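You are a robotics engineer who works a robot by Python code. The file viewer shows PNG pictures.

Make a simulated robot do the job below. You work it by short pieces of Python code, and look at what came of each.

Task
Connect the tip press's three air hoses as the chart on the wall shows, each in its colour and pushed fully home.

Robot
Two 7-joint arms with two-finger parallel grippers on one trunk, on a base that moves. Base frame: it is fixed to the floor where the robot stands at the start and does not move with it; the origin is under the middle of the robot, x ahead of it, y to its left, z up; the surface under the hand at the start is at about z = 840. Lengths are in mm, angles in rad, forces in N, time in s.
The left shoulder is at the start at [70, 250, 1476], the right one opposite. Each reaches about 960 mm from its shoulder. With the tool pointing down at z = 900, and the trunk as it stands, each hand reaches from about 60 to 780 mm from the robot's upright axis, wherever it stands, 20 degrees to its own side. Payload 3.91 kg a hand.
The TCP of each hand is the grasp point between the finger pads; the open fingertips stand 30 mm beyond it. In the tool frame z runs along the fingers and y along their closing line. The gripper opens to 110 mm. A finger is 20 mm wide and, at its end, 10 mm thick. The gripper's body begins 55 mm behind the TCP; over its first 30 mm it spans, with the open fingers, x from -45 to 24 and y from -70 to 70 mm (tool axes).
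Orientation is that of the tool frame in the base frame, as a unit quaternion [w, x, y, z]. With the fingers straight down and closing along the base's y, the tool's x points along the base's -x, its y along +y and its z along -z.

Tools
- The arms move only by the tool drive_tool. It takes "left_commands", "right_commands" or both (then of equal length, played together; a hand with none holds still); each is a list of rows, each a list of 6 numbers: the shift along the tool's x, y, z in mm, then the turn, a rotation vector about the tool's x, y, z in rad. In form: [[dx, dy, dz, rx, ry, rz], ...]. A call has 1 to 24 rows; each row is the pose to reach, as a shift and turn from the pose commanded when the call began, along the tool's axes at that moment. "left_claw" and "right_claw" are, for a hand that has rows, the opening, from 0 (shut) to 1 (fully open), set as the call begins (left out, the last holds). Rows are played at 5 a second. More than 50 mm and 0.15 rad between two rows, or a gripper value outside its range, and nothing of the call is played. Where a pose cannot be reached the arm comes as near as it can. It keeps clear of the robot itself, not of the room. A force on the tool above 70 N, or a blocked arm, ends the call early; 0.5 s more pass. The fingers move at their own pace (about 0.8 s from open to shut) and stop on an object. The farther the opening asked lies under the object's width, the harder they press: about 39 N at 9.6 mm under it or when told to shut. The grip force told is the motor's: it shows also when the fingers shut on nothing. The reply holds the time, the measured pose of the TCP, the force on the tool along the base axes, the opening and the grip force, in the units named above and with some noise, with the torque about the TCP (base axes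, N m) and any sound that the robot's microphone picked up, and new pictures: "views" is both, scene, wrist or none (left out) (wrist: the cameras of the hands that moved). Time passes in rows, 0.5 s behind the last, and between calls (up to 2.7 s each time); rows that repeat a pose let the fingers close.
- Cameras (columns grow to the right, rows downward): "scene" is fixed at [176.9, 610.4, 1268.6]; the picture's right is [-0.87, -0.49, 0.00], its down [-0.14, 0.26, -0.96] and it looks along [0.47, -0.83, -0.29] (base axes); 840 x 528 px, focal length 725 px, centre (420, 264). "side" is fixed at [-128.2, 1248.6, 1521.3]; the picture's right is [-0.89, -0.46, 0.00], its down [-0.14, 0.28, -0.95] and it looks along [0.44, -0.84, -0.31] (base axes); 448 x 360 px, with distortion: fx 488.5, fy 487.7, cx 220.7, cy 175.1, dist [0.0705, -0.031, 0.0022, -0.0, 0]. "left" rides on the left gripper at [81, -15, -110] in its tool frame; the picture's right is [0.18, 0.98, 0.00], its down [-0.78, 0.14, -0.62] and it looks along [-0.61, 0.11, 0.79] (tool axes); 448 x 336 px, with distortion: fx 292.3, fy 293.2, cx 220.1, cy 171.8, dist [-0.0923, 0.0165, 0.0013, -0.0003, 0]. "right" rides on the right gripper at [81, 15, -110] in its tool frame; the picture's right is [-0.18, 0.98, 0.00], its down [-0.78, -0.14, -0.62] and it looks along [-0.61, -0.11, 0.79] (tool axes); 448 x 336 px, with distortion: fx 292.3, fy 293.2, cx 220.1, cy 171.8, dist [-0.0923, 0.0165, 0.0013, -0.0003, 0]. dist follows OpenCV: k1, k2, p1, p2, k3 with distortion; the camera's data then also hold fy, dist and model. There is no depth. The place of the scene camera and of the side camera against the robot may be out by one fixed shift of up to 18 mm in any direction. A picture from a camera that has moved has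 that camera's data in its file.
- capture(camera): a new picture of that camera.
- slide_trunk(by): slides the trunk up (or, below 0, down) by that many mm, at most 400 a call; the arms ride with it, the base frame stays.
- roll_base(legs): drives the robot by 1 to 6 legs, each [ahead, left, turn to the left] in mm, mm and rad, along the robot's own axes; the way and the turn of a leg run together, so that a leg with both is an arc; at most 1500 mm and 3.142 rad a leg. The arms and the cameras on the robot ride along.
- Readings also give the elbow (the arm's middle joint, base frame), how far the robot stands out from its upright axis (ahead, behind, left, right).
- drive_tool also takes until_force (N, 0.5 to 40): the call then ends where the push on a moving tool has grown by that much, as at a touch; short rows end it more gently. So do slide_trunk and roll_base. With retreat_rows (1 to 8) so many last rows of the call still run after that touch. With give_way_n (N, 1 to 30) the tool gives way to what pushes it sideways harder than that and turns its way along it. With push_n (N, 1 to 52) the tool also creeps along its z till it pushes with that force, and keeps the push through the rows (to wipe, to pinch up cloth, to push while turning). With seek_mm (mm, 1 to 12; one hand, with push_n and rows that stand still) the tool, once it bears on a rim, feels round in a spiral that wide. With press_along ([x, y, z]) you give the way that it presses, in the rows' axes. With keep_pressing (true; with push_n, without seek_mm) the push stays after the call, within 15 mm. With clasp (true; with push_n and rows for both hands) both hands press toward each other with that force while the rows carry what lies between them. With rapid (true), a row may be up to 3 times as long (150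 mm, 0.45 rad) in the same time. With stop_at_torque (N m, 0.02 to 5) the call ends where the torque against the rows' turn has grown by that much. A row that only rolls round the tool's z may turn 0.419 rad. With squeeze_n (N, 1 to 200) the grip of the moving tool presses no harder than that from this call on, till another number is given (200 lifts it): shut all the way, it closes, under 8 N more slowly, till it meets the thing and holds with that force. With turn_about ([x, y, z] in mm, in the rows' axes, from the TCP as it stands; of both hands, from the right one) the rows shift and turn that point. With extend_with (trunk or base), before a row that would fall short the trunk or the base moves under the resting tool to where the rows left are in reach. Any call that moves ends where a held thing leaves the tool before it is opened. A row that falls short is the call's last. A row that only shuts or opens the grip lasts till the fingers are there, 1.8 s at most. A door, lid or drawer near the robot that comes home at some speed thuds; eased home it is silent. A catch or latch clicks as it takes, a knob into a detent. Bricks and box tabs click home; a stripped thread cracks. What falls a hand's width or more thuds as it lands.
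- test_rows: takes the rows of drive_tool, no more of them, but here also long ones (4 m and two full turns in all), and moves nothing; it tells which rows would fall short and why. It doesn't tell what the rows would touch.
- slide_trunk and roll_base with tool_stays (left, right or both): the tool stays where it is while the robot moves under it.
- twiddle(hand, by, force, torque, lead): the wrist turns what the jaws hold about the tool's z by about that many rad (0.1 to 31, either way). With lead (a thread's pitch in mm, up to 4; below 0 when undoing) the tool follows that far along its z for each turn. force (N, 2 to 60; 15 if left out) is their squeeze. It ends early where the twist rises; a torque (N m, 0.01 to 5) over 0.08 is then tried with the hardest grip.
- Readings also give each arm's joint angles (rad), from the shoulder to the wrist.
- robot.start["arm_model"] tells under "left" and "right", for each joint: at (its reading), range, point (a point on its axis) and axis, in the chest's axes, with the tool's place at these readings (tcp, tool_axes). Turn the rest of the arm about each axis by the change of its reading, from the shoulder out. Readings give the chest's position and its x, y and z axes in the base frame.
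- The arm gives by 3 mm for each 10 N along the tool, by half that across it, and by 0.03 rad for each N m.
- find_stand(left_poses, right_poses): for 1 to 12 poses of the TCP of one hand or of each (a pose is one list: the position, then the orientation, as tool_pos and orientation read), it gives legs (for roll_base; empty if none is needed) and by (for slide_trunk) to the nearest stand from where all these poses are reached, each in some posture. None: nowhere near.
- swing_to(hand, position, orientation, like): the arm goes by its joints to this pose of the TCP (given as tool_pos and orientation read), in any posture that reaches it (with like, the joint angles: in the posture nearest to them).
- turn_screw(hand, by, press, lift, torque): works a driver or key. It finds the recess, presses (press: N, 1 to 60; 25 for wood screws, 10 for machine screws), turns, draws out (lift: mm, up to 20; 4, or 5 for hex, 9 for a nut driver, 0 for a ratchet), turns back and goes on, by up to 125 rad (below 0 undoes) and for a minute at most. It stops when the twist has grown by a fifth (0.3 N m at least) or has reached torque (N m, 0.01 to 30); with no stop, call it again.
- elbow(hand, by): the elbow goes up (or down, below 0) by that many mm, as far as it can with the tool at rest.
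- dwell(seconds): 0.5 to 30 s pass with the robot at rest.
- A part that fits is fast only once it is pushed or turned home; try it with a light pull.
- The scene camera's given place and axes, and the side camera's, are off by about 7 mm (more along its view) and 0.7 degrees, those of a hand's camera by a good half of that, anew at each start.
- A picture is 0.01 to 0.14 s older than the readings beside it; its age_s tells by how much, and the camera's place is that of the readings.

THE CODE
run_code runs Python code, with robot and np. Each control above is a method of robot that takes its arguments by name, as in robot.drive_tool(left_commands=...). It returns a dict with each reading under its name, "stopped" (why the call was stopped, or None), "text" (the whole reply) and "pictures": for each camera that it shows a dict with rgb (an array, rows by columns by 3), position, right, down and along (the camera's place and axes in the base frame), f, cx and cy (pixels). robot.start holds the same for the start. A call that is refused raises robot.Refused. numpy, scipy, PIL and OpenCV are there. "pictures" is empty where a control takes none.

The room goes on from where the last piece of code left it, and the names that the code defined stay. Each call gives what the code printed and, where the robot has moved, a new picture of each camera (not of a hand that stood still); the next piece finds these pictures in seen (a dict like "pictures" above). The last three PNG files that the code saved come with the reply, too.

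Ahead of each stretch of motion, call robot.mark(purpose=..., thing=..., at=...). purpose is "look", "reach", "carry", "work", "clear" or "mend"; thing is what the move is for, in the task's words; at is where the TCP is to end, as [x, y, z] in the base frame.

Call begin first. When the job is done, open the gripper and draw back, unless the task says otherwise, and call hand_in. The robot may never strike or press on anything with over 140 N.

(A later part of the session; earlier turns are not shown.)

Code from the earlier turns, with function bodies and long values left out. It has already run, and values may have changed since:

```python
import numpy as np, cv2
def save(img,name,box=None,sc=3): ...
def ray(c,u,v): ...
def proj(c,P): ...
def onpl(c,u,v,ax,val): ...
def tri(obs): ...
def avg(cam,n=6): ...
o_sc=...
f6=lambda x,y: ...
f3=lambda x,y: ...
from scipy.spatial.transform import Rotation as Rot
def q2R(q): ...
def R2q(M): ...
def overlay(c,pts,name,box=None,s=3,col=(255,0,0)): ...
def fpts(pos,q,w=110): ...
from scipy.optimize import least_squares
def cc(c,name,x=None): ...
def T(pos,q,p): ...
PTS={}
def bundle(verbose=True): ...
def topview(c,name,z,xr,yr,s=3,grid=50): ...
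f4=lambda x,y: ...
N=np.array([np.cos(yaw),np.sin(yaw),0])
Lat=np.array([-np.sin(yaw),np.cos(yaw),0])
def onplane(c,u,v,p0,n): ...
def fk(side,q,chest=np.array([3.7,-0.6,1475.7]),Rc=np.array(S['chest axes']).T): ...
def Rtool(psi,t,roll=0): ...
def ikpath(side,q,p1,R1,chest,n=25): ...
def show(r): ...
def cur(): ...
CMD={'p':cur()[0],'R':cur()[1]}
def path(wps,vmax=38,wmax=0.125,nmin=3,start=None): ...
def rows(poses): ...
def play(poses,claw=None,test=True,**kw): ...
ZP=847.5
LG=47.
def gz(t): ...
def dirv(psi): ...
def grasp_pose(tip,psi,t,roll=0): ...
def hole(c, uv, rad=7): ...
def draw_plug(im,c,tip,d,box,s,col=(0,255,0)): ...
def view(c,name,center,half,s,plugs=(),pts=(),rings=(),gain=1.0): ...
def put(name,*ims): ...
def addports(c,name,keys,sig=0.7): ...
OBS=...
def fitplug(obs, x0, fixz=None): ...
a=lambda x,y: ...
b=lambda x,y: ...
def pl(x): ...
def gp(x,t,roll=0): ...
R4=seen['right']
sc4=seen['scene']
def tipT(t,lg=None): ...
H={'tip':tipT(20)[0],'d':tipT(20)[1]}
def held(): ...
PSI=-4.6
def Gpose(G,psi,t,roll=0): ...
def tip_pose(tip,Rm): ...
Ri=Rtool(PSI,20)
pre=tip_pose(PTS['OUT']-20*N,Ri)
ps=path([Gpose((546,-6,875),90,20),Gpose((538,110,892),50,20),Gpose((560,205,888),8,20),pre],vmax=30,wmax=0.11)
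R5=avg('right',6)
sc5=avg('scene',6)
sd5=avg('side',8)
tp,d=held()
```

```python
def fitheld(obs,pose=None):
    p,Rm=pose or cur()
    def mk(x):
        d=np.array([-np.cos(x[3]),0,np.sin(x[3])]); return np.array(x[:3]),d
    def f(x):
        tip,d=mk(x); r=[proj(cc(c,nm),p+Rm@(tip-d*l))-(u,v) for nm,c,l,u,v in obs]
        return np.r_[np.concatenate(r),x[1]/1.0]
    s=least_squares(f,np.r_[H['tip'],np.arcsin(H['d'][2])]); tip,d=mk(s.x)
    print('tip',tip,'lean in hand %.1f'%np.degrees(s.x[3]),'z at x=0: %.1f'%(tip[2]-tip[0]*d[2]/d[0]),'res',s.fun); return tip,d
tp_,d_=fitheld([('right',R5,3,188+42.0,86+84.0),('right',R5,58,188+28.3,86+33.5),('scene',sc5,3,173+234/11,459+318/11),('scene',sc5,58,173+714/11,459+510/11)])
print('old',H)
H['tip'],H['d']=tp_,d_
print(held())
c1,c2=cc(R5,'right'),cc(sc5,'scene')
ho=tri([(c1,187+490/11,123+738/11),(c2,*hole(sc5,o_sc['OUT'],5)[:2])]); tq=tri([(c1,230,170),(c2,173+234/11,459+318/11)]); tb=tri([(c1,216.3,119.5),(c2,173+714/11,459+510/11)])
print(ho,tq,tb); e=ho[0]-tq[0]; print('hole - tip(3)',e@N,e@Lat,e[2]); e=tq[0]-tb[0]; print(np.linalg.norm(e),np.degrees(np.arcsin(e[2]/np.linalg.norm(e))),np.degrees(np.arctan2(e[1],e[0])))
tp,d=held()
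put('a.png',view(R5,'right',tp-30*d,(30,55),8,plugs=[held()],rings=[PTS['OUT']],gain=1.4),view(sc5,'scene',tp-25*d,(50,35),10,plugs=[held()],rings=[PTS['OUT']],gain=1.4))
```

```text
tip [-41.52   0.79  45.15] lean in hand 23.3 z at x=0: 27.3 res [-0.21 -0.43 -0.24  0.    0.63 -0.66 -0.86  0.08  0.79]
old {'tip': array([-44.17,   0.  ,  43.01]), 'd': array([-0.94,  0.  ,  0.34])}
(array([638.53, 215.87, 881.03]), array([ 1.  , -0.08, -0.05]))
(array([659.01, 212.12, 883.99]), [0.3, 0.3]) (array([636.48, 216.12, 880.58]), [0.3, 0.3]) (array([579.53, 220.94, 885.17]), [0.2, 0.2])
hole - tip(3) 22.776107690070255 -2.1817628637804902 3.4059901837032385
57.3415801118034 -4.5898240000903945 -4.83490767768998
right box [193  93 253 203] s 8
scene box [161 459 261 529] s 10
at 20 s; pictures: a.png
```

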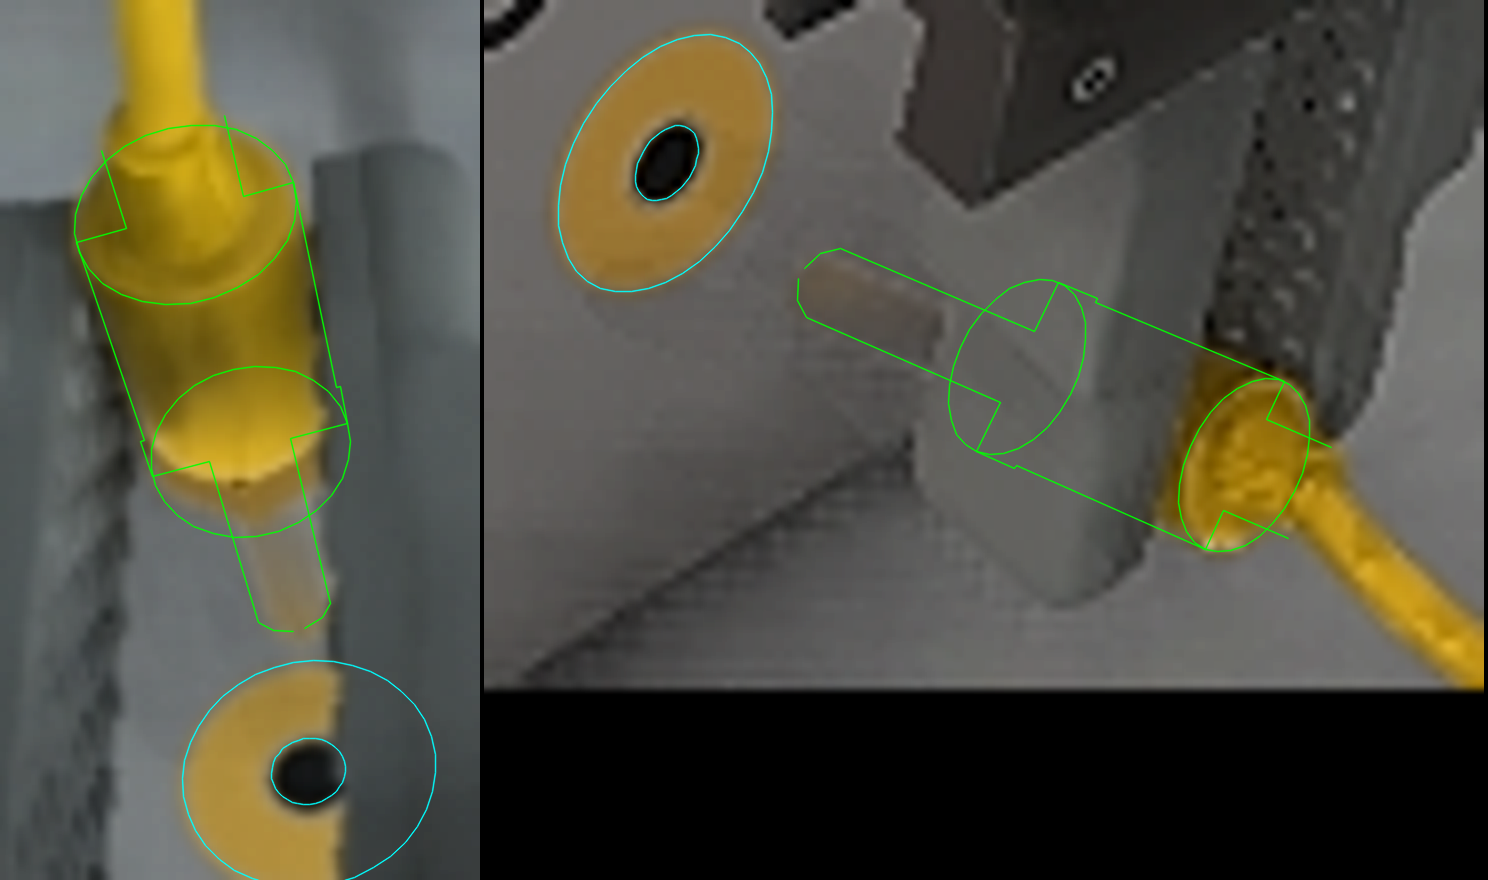

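```python
def rel(p_des,R_des):
    # desired measured pose -> commanded pose, keeping the present offset between the two
    p,Rm=cur(); return CMD['p']+(p_des-p), R_des@Rm.T@CMD['R']
def depth(port):
    tp,d=held(); e=tp-port; print('   tip vs port: depth %.1f lat %.1f up %.1f pitch %.1f'%(e@N,e@Lat,e[2],np.degrees(np.arcsin(d[2])))); return e@N
port=np.array([659.0,212.2,883.8]); 
Ri=Rtool(PSI,23.7)
ps=[rel(*tip_pose(port+s*N,Ri)) for s in (-15,-9,-5,-1,3,7,11,15,19,23,27,30)]
robot.mark(purpose='work',thing='push yellow plug into regulator OUT',at=ps[-1][0].round().tolist())
r=play(ps,until_force=8); depth(port)
```

```text
t 23.5 stopped stopped in row 12 (right hand): the force on the tool changed by as much as was asked; the commanded pose now lies on the row's line, as far along as the tool got | pos [622.1 214.2 910.5] yaw -4.7 lean 23.4 roll 0.4 | F [1.4, -1.0, 0.0] M [0.0, -0.04, -0.04] w 14.4 g 39.0 | elbow [246.2, 1.3, 1122.5] q [0.419, -0.136, -0.651, 1.11, -0.136, -1.218, 0.784]
   > right joints allow a turn about the tool's z of: [0.175, -4.887]
   > stopped in row 12 (right hand): the force on the tool changed by as much as was asked; the commanded pose now lies on the row's line, as far along as the tool got
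   tip vs port: depth 19.1 lat -0.1 up 1.8 pitch 0.1
at 24 s; pictures: scene, right, side
```

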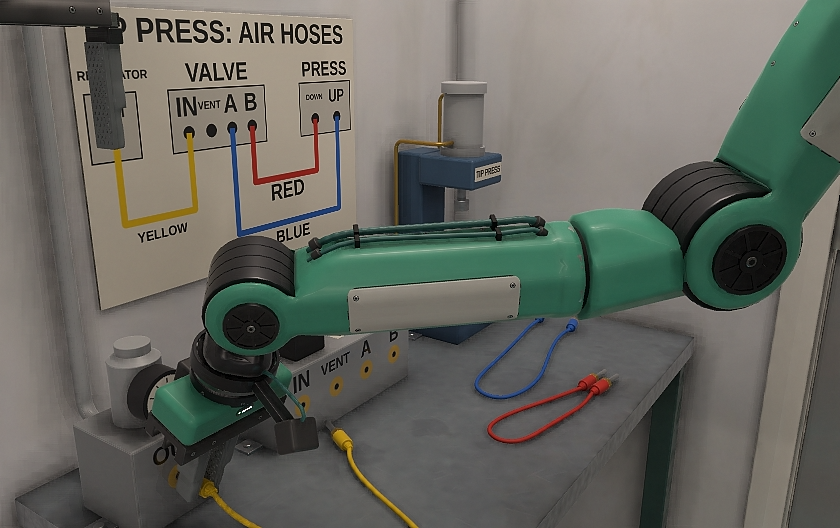

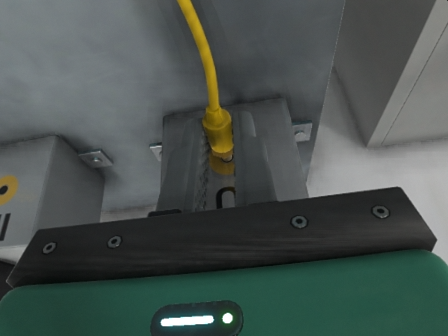

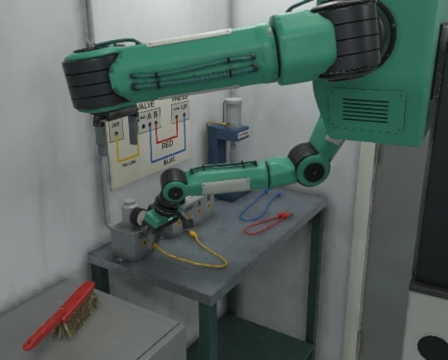

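```python
def press(n=25,k=6,**kw):
    p,Rm=cur(); r=robot.drive_tool(right_commands=[[0,0,0,0,0,0]]*k,push_n=n,press_along=[float(v) for v in Rm.T@N],**kw); show(r); CMD['p'],CMD['R']=cur(); return r
robot.mark(purpose='work',thing='push yellow plug home in regulator OUT',at=(cur()[0]+9*N).round().tolist())
r=press(25); depth(port)
R6=avg('right',1); sc6=avg('scene',1); tp,d=held()
put('a.png',view(R6,'right',tp-35*d,(30,50),8,plugs=[held()],rings=[PTS['OUT']],gain=1.4),view(R6,'right',tp-35*d,(30,50),8,gain=1.4),view(sc6,'scene',tp-35*d,(35,35),9,plugs=[held()],rings=[PTS['OUT']],gain=1.4))
```

```text
t 25.4 stopped None | pos [635.3 212.3 909.3] yaw -4.9 lean 22.7 roll 0.3 | F [-12.4, -1.4, 3.9] M [-0.06, 0.2, -0.07] w 14.4 g 38.9 | elbow [257.2, 5.5, 1130.9] q [0.457, -0.15, -0.635, 1.051, -0.119, -1.206, 0.771]
   > right joints allow a turn about the tool's z of: [0.175, -4.712]
   > heard: snap
   tip vs port: depth 32.1 lat -1.1 up -0.1 pitch -0.6
right box [192  95 252 195] s 8
right box [192  95 252 195] s 8
scene box [147 440 217 510] s 9
at 26 s; pictures: scene, right, side, a.png
```

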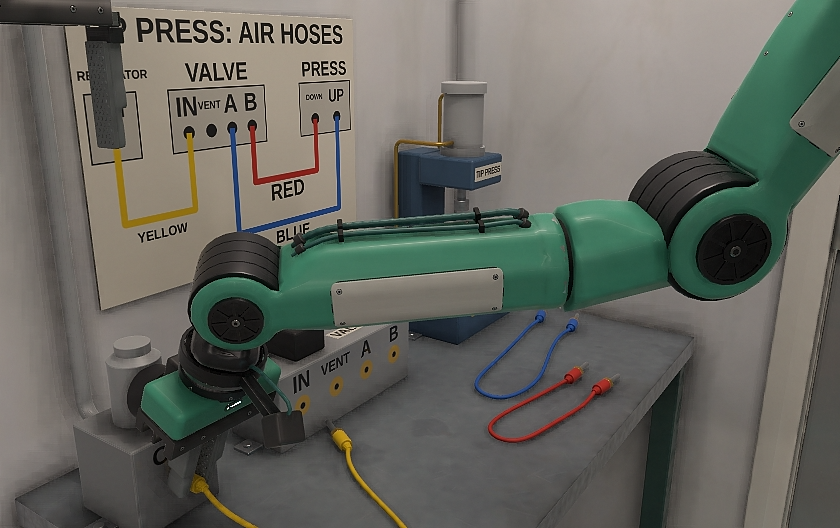

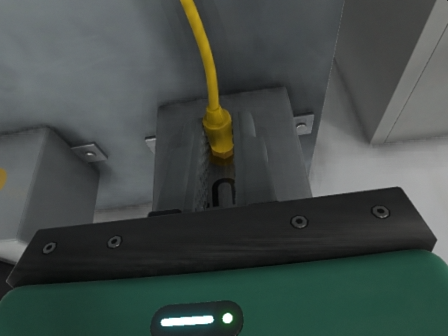

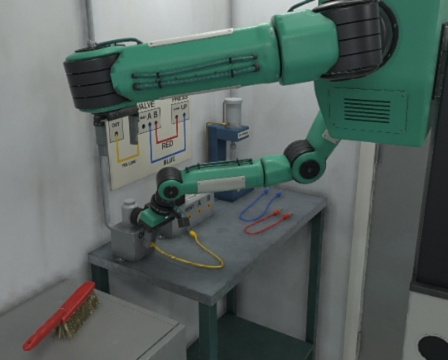

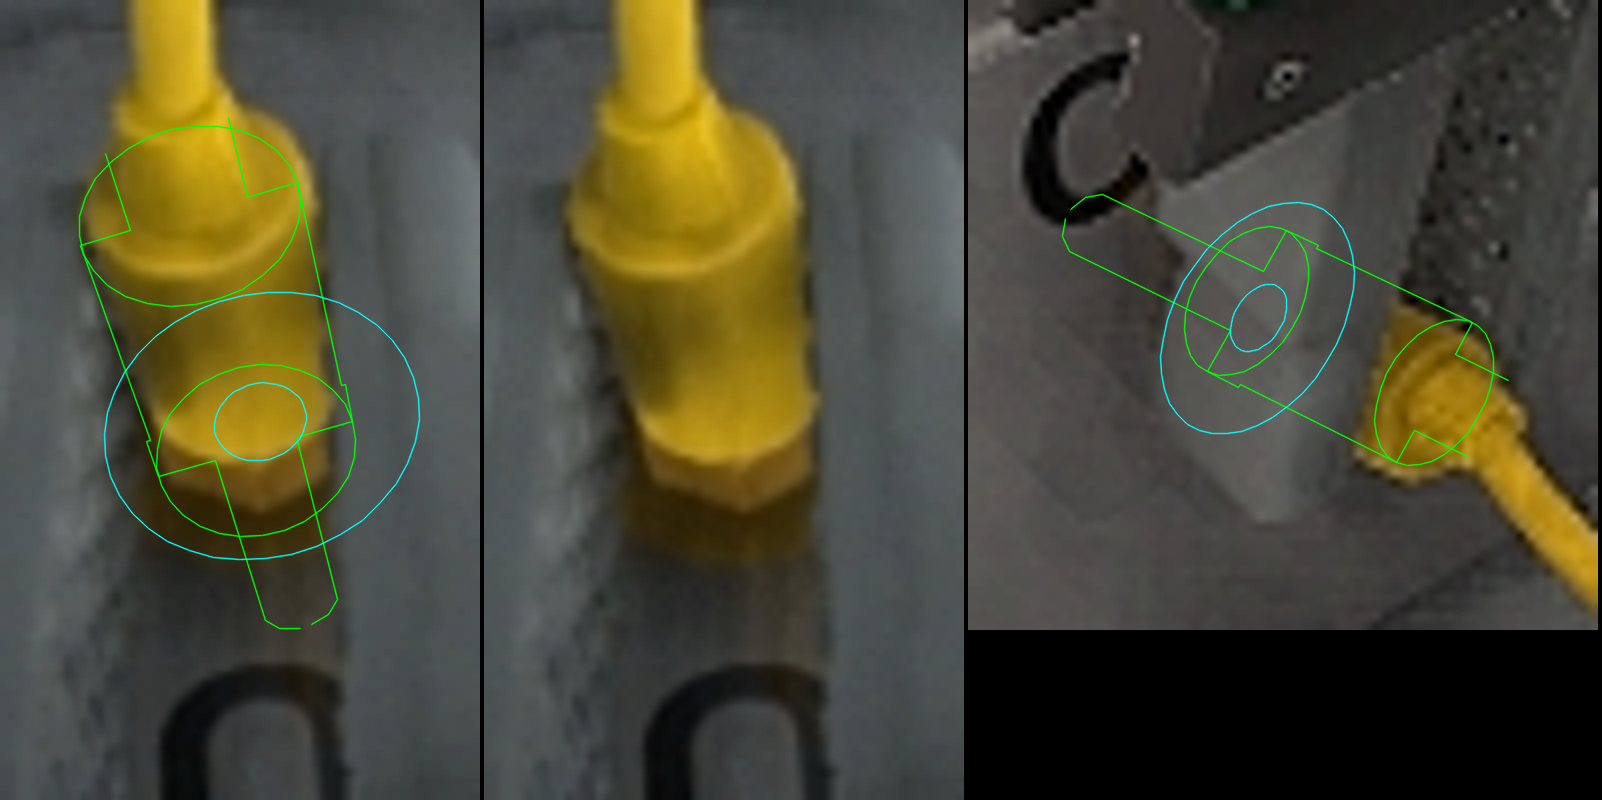

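```python
def tug(mm=4.5):
    p0=cur()[0]; p,Rm=CMD['p'],CMD['R']
    r=play([(p-N*mm*0.5,Rm),(p-N*mm,Rm)],test=False)
    print('   pull %.1f N, hand moved %.1f'%(np.array(r['right_ft_force'])@N,(cur()[0]-p0)@N)); return r
robot.mark(purpose='work',thing='light pull on yellow plug in OUT',at=(cur()[0]-2*N).round().tolist())
r=tug(4.5); depth(port)
R7=avg('right',1); tp,d=held()
put('a.png',view(R7,'right',tp-35*d,(30,50),8,plugs=[held()],rings=[PTS['OUT']],gain=1.4),view(R7,'right',tp-35*d,(30,50),8,gain=1.4))
sc7=avg('scene',1)
put('b.png',topview(sc7,'scene',847.5,(540,660),(-30,110),8,10))
```

```text
t 26.4 stopped None | pos [635.2 212.3 909.2] yaw -4.8 lean 23.0 roll 0.1 | F [-5.1, 0.6, 1.2] M [-0.03, 0.2, -0.05] w 14.4 g 39.4 | elbow [254.6, 3.7, 1127.4] q [0.45, -0.148, -0.637, 1.061, -0.124, -1.208, 0.773]
   > right joints allow a turn about the tool's z of: [0.175, -4.712]
   err [ 4.39 -0.36 -0.1 ] [-0.14 -0.22  0.09]
   pull -5.1 N, hand moved -0.1
   tip vs port: depth 32.1 lat -1.1 up 0.0 pitch -0.3
right box [193  95 253 195] s 8
right box [193  95 253 195] s 8
at 27 s; pictures: scene, side, a.png, b.png
```

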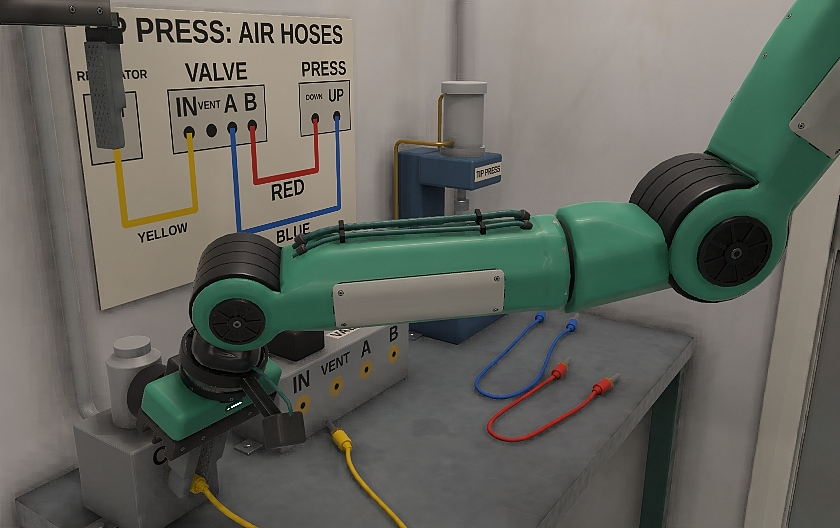

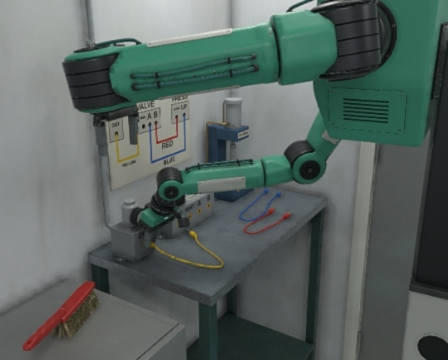

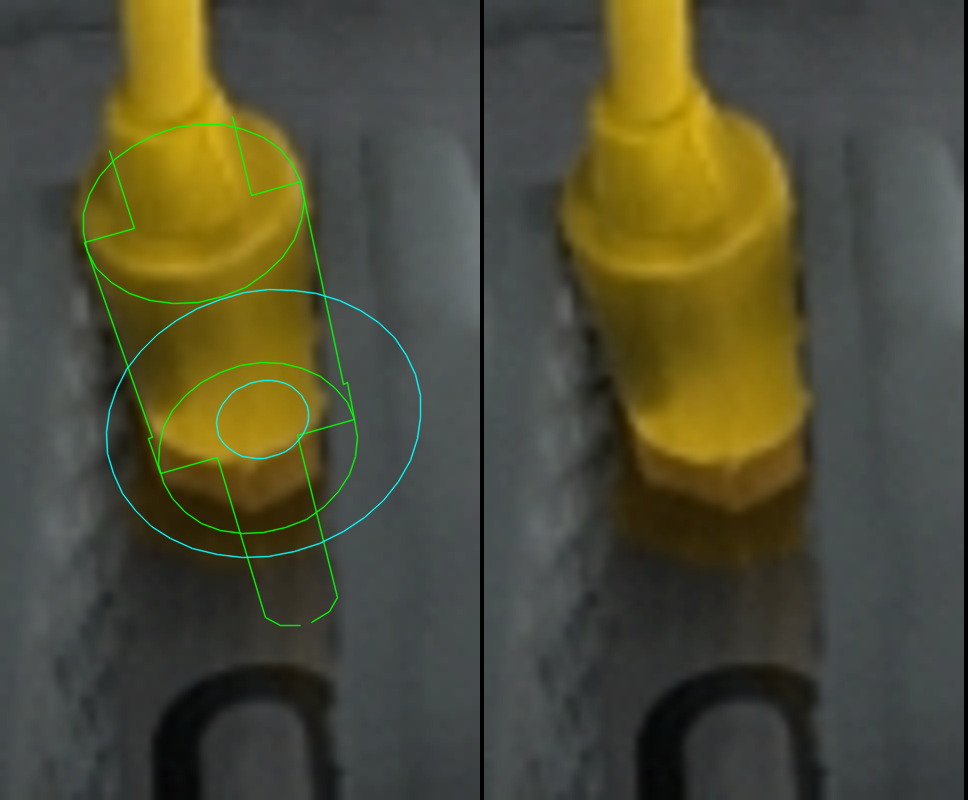

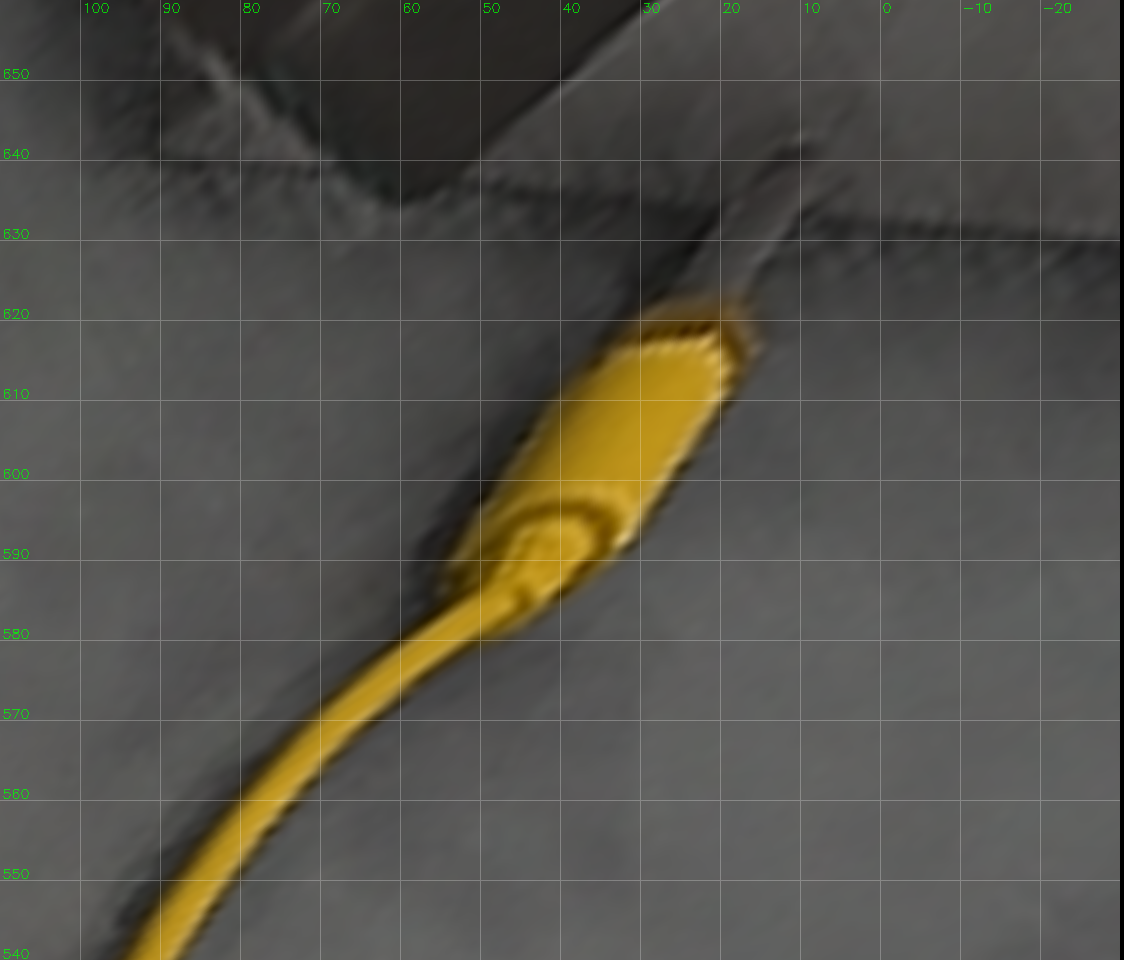

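```python
def tug(mm,df):
    p0=cur()[0]; p,Rm=CMD['p'],CMD['R']; n=int(np.ceil(mm/3))
    r=play([(p-N*mm*(i+1)/n,Rm) for i in range(n)],test=False,until_force=df)
    print('   pull %.1f N, hand moved %.1f'%(np.array(r['right_ft_force'])@N,(cur()[0]-p0)@N)); return r
r=tug(8,14); depth(port)
R7=avg('right',1); tp,d=held()
put('a.png',view(R7,'right',tp-35*d,(30,50),8,plugs=[held()],rings=[PTS['OUT']],gain=1.4),view(R7,'right',tp-35*d,(30,50),8,gain=1.4))
```

```text
t 31.2 stopped stopped in row 3 (right hand): the force on the tool changed by as much as was asked; the commanded pose now lies on the row's line, as far along as the tool got | pos [634.8 212.4 908.9] yaw -5.0 lean 23.8 roll 0.2 | F [4.0, -0.5, -1.6] M [-0.02, -0.02, -0.01] w 14.4 g 39.4 | elbow [255.2, 2.4, 1123.7] q [0.442, -0.147, -0.641, 1.073, -0.138, -1.203, 0.782]
   > right joints allow a turn about the tool's z of: [0.0, -4.712]
   > stopped in row 3 (right hand): the force on the tool changed by as much as was asked; the commanded pose now lies on the row's line, as far along as the tool got
   pull 4.0 N, hand moved -0.4
   tip vs port: depth 32.1 lat -1.2 up 0.5 pitch 0.5
right box [192  96 252 196] s 8
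right box [192  96 252 196] s 8
at 31 s; pictures: scene, side, a.png
```

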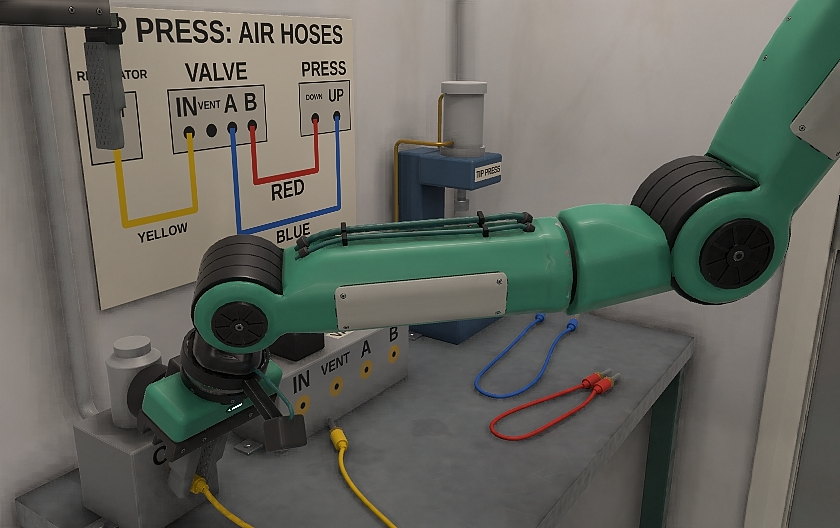

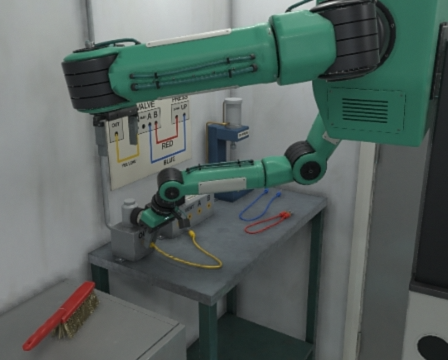

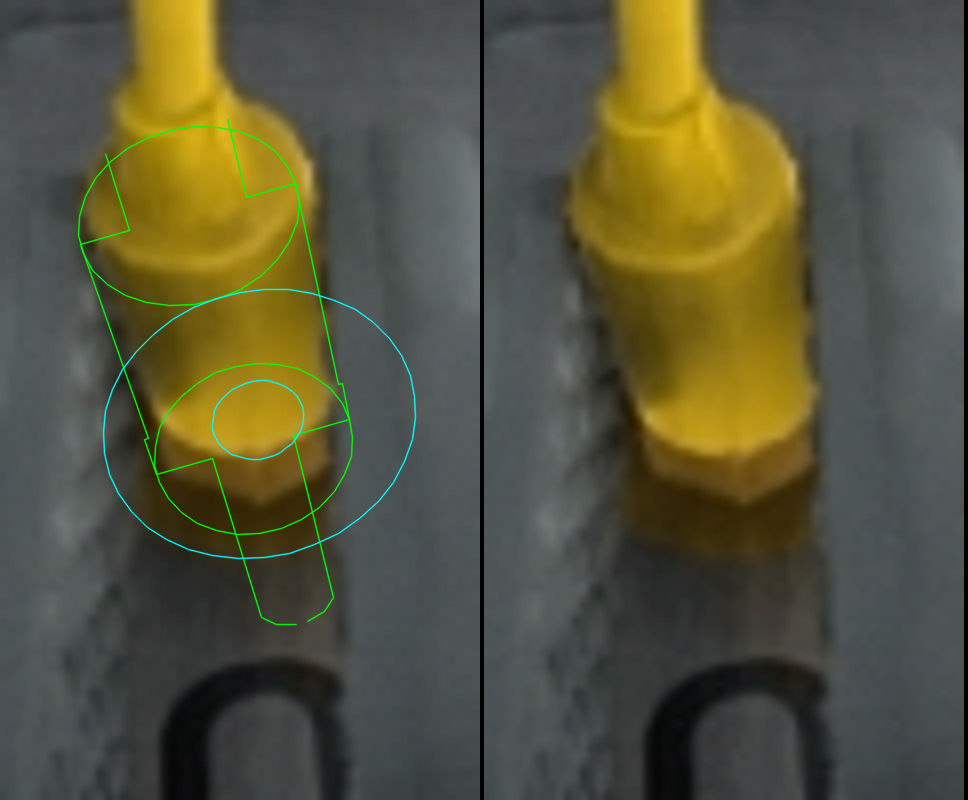

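```python
sc8=avg('scene',1)
put('b.png',topview(sc8,'scene',847.5,(540,660),(-30,110),6,10))
def blob(c,name,col,center,rad=30):
    # plug body centre: thickest part of the coloured mask near a place
    hsv=cv2.cvtColor(c['rgb'],cv2.COLOR_RGB2HSV); h=hsv[...,0].astype(int); s=hsv[...,1]
    m={'y':(h>19)&(h<32),'b':(h>100)&(h<120)&(hsv[...,2]>60),'r':(h<8)|(h>172)}[col]&(s>140)
    dt=cv2.distanceTransform(m.astype(np.uint8),cv2.DIST_L2,5); cq=cc(c,name); u,v=proj(cq,center)
    Y,X=np.mgrid[:m.shape[0],:m.shape[1]]; dt=dt*(np.hypot(X-u,Y-v)<rad); k=dt>0.7*dt.max()
    return onpl(cq,X[k].mean()+.5,Y[k].mean()+.5,2,ZP)
G=blob(sc8,'scene','y',(603,35,ZP)); print(G)
yaw0=np.degrees(np.arctan2(12-G[1],641-G[0])); print(yaw0)
pg,Rg=gp([G[0],G[1],yaw0],15)
p,Rm=CMD['p'],CMD['R']
robot.mark(purpose='clear',thing='yellow plug in OUT',at=(p-Rm[:,2]*35).round().tolist())
r=play([(p,Rm),(p-Rm[:,2]*4,Rm),(p-Rm[:,2]*18,Rm),(p-Rm[:,2]*35,Rm)],claw=32/110)
robot.mark(purpose='reach',thing='second yellow hose plug',at=pg.round().tolist())
r=play(path([(np.array([598,130,940]),Rtool(-12,20)),(pg+[-4,0,45],Rg)]))
```

```text
[603.23  38.55 847.5 ]
-35.10338634853636
t 36.7 stopped None | pos [618.3 215.5 939.5] yaw -4.9 lean 23.8 roll 0.2 | F [-0.6, -1.9, 1.0] M [-0.02, -0.03, 0.03] w 31.5 g 0.1 | elbow [242.0, -1.6, 1118.5] q [0.407, -0.134, -0.644, 1.211, -0.143, -1.304, 0.77]
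   > right joints allow a turn about the tool's z of: [0.0, -4.887]
   err [-2.43  2.   -1.43] [-0.02  0.    0.11]
t 38.8 stopped None | pos [591.6  42.  916.5] yaw -34.6 lean 14.6 roll 0.1 | F [0.1, 0.3, -0.2] M [-0.01, 0.02, -0.03] w 31.5 g 0.0 | elbow [198.3, -64.3, 1097.8] q [0.286, 0.007, -0.375, 1.377, -0.101, -1.491, 0.976]
   > right joints allow a turn about the tool's z of: [0.873, -4.887]
   err [-2.09 -0.44 -1.27] [0.29 0.23 0.51]
at 39 s; pictures: scene, right, side, b.png
```

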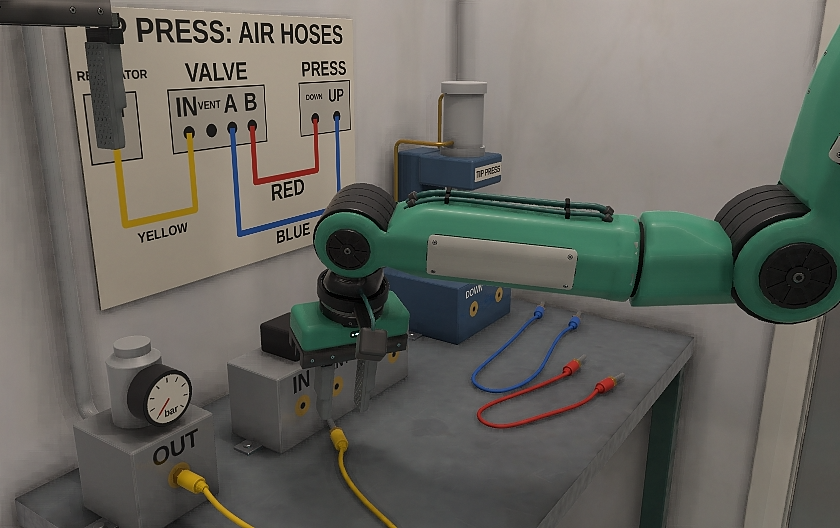

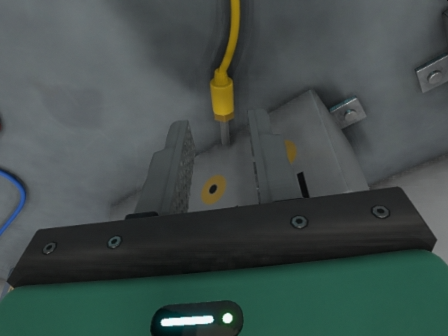

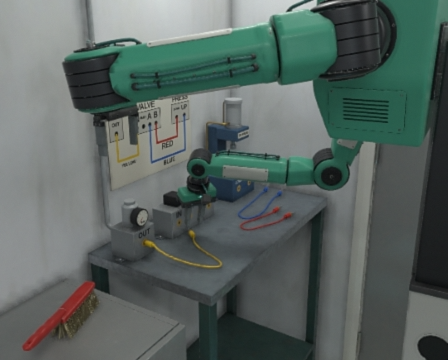

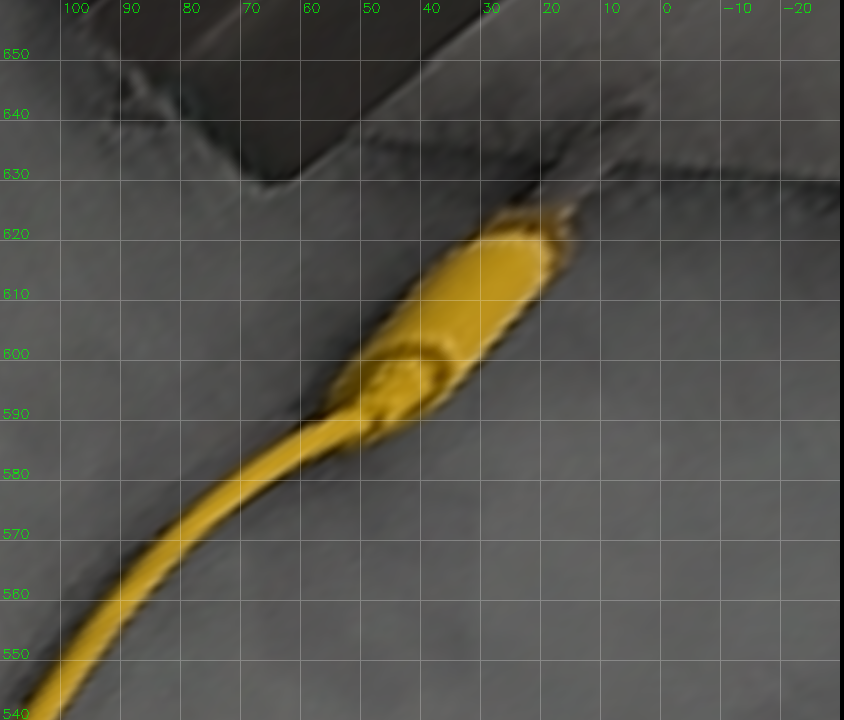

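```python
def cmask(c,col):
    rgb=c['rgb'].astype(float); r_,g_,b_=rgb[...,0],rgb[...,1],rgb[...,2]; s=rgb.sum(2)+20
    return {'y':(r_+g_-2*b_)/s,'b':(2*b_-r_-g_)/s*1.2,'r':(2*r_-g_-b_)/s*0.9}[col]
def sil(c,tip,d,col,box,s):
    im=np.zeros(((box[3]-box[1])*s,(box[2]-box[0])*s),np.uint8)
    a=np.cross(d,[0,0,1.]); a/=np.linalg.norm(a); b=np.cross(d,a); th=np.linspace(0,2*np.pi,24,endpoint=False); ring=np.outer(np.cos(th),a)+np.outer(np.sin(th),b)
    segs=[((34,7.4),(58,7.4)),((58,5.5),(66,3.5))]+([((29,7.1),(34,7.1))] if col=='y' else [])
    for (l1,r1),(l2,r2) in segs:
        P=(proj(c,np.r_[tip-d*l1+r1*ring,tip-d*l2+r2*ring])-box[:2])*s-0.5
        cv2.fillConvexPoly(im,cv2.convexHull((P*16).round().astype(np.int32)),255,cv2.LINE_AA,4)
    return cv2.GaussianBlur(cv2.resize(im.astype(np.float32)/255,None,fx=1/s,fy=1/s,interpolation=cv2.INTER_AREA),(0,0),0.8)
def autofit(cams,col,x0,zsig=0.7,psig=3):
    D=[]
    for nm,c in cams:
        cq=cc(c,nm); G=np.array([x0[0],x0[1],x0[3]]); u,v=proj(cq,G); h=int(30*cq['f']/np.linalg.norm(G-cq['position']))
        box=np.array([max(0,int(u)-h),max(0,int(v)-h),min(c['rgb'].shape[1],int(u)+h),min(c['rgb'].shape[0],int(v)+h)])
        m=cmask(c,col)[box[1]:box[3],box[0]:box[2]]; lo=np.median(m); hi=np.percentile(m,96)
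        m=np.clip(((m-lo)/(hi-lo)-0.25)/0.5,0,1); D.append((cq,box,m.astype(np.float32)))
    x=np.array(x0,float)
    for blur in (4,1.5,0.5):
        def f(x):
            tip,d=pl(x); r=[(cv2.GaussianBlur(sil(cq,tip,d,col,box,4)-m,(0,0),blur)).ravel() for cq,box,m in D]
            return np.r_[np.concatenate(r),(x[3]-ZP)/zsig,(x[4]-x0[4])/psig]
        def J(x): return np.array([(f(x+e)-f(x-e))/(2*e.sum()) for e in np.diag([.3,.3,1,.3,1])]).T
        x=least_squares(f,x,J,max_nfev=15).x
    print('G',x[[0,1,3]],'yaw %.1f pitch %.1f'%(x[2],x[4])); return x
R9=seen['right']; sc9=seen['scene']
yW=autofit([('right',R9),('scene',sc9)],'y',[604,38,-36,ZP,0])
G=np.array(yW[[0,1,3]])
put('a.png',view(R9,'right',pl(yW)[0]-35*pl(yW)[1],(35,50),8,plugs=[pl(yW)],gain=1.4),view(sc9,'scene',G,(30,35),11,plugs=[pl(yW)],gain=1.4))
put('b.png',view(sc9,'scene',PTS['OUT']-15*N,(40,30),12,plugs=[(PTS['OUT']+29*N,N)],gain=1.4))
addports(R9,'right',['VENT'],0.8)
```

```text
G [602.81  37.1  845.72] yaw -42.0 pitch 1.5
right box [188  57 258 157] s 8
scene box [310 406 370 476] s 11
scene box [150 450 230 510] s 12
VENT [214.91 189.48] [213.11 189.18  48.42]
at 39 s; pictures: a.png, b.png
```

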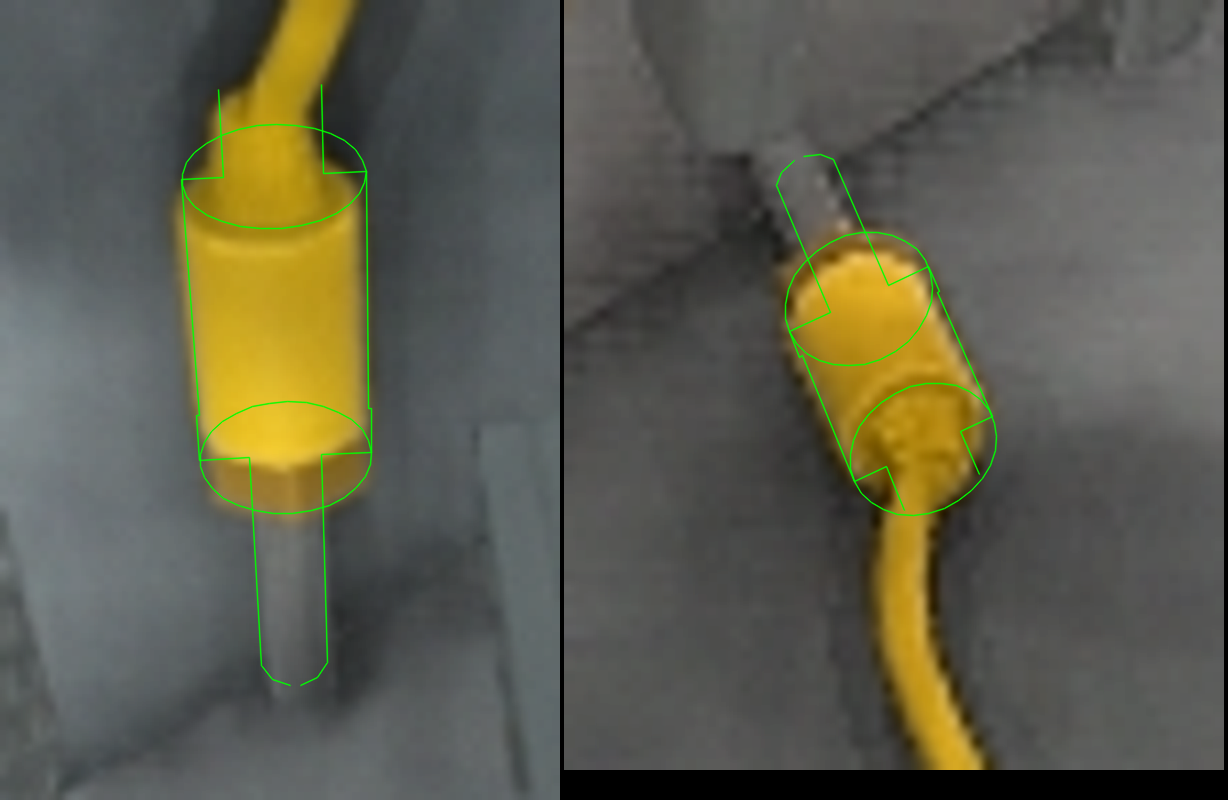

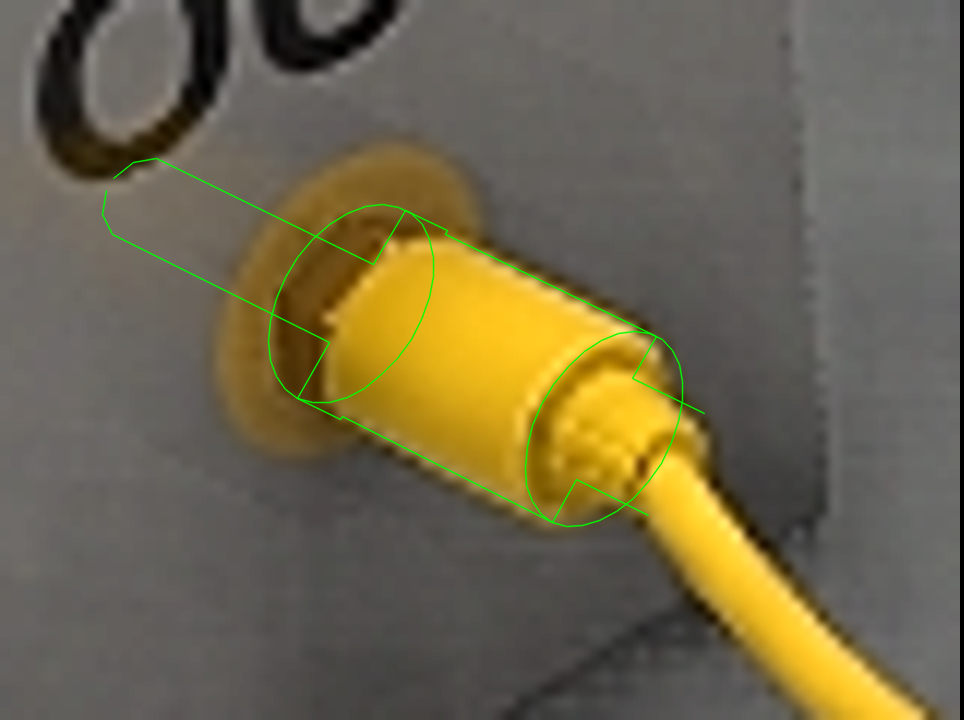

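```python
def sync(k=0.8):
    p,Rm=cur(); CMD['p']=CMD['p']+k*(p-CMD['p']); CMD['R']=Rot.from_rotvec(0.5*Rot.from_matrix(Rm@CMD['R'].T).as_rotvec()).as_matrix()@CMD['R']
sync(0.9)
def grab(x,t,what):
    pg,Rg=gp(x,t)
    robot.mark(purpose='reach',thing=what,at=pg.round().tolist())
    r=play(path([(pg+[0,0,12],Rg),(pg,Rg)],vmax=14),until_force=5)
    if r['stopped']: return False
    r=play([(pg,Rg)],claw=0,test=False)
    H['tip'],H['d']=tipT(t)
    return 12<r['right_width']<17
ok=grab([604,36,-42],15,'second yellow hose plug'); print(ok)
if ok:
    Ri=Rtool(PSI,15); pre=tip_pose(PTS['IN']-15*N,Ri)
    robot.mark(purpose='carry',thing='yellow hose plug to valve IN',at=pre[0].round().tolist())
    r=play(path([Gpose((594,41,866),-36,15),pre],vmax=20,wmax=0.11))
    Ra=avg('right',1); sa=avg('scene',1); tp,d=held()
    put('a.png',view(Ra,'right',tp-22*d,(30,55),9,plugs=[held()],rings=[PTS['IN']],gain=1.4),view(Ra,'right',tp-22*d,(30,55),9,gain=1.4))
    put('b.png',view(sa,'scene',tp-22*d,(40,30),10,plugs=[held()],rings=[PTS['IN']],gain=1.4),view(sa,'scene',tp-22*d,(40,30),10,gain=1.4))
```

```text
t 41.6 stopped None | pos [598.5  40.6 875.1] yaw -42.0 lean 14.8 roll -0.2 | F [-0.2, 0.3, -0.6] M [0.04, -0.01, 0.02] w 31.5 g 0.0 | elbow [213.8, -47.5, 1105.7] q [0.314, -0.033, -0.349, 1.203, -0.159, -1.389, 1.101]
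   > right joints allow a turn about the tool's z of: [0.698, -4.887]
   err [-0.47  0.07  2.33] [-0.06  0.25  0.02]
t 42.2 stopped None | pos [598.8  40.7 875.2] yaw -42.0 lean 14.9 roll -0.4 | F [0.0, -0.2, 0.4] M [0.0, 0.04, -0.02] w 13.6 g 38.9 | elbow [213.8, -47.5, 1105.7] q [0.316, -0.033, -0.349, 1.201, -0.161, -1.389, 1.101]
   > right joints allow a turn about the tool's z of: [0.698, -4.887]
   err [-0.17  0.17  2.43] [-0.27  0.34 -0.01]
True
t 44.5 stopped None | pos [575.9  53.5 909.1] yaw -4.6 lean 15.1 roll -0.2 | F [0.0, -0.7, -0.5] M [0.0, 0.01, 0.0] w 13.6 g 38.7 | elbow [192.5, -107.6, 1093.5] q [0.264, 0.124, -0.497, 1.445, 0.087, -1.398, 0.564]
   > right joints allow a turn about the tool's z of: [1.222, -4.712]
   err [-0.1   0.43  0.48] [-0.2  -0.05 -0.05]
right box [198 109 258 219] s 9
right box [198 109 258 219] s 9
scene box [288 384 368 444] s 10
scene box [288 384 368 444] s 10
at 45 s; pictures: scene, right, side, a.png, b.png
```

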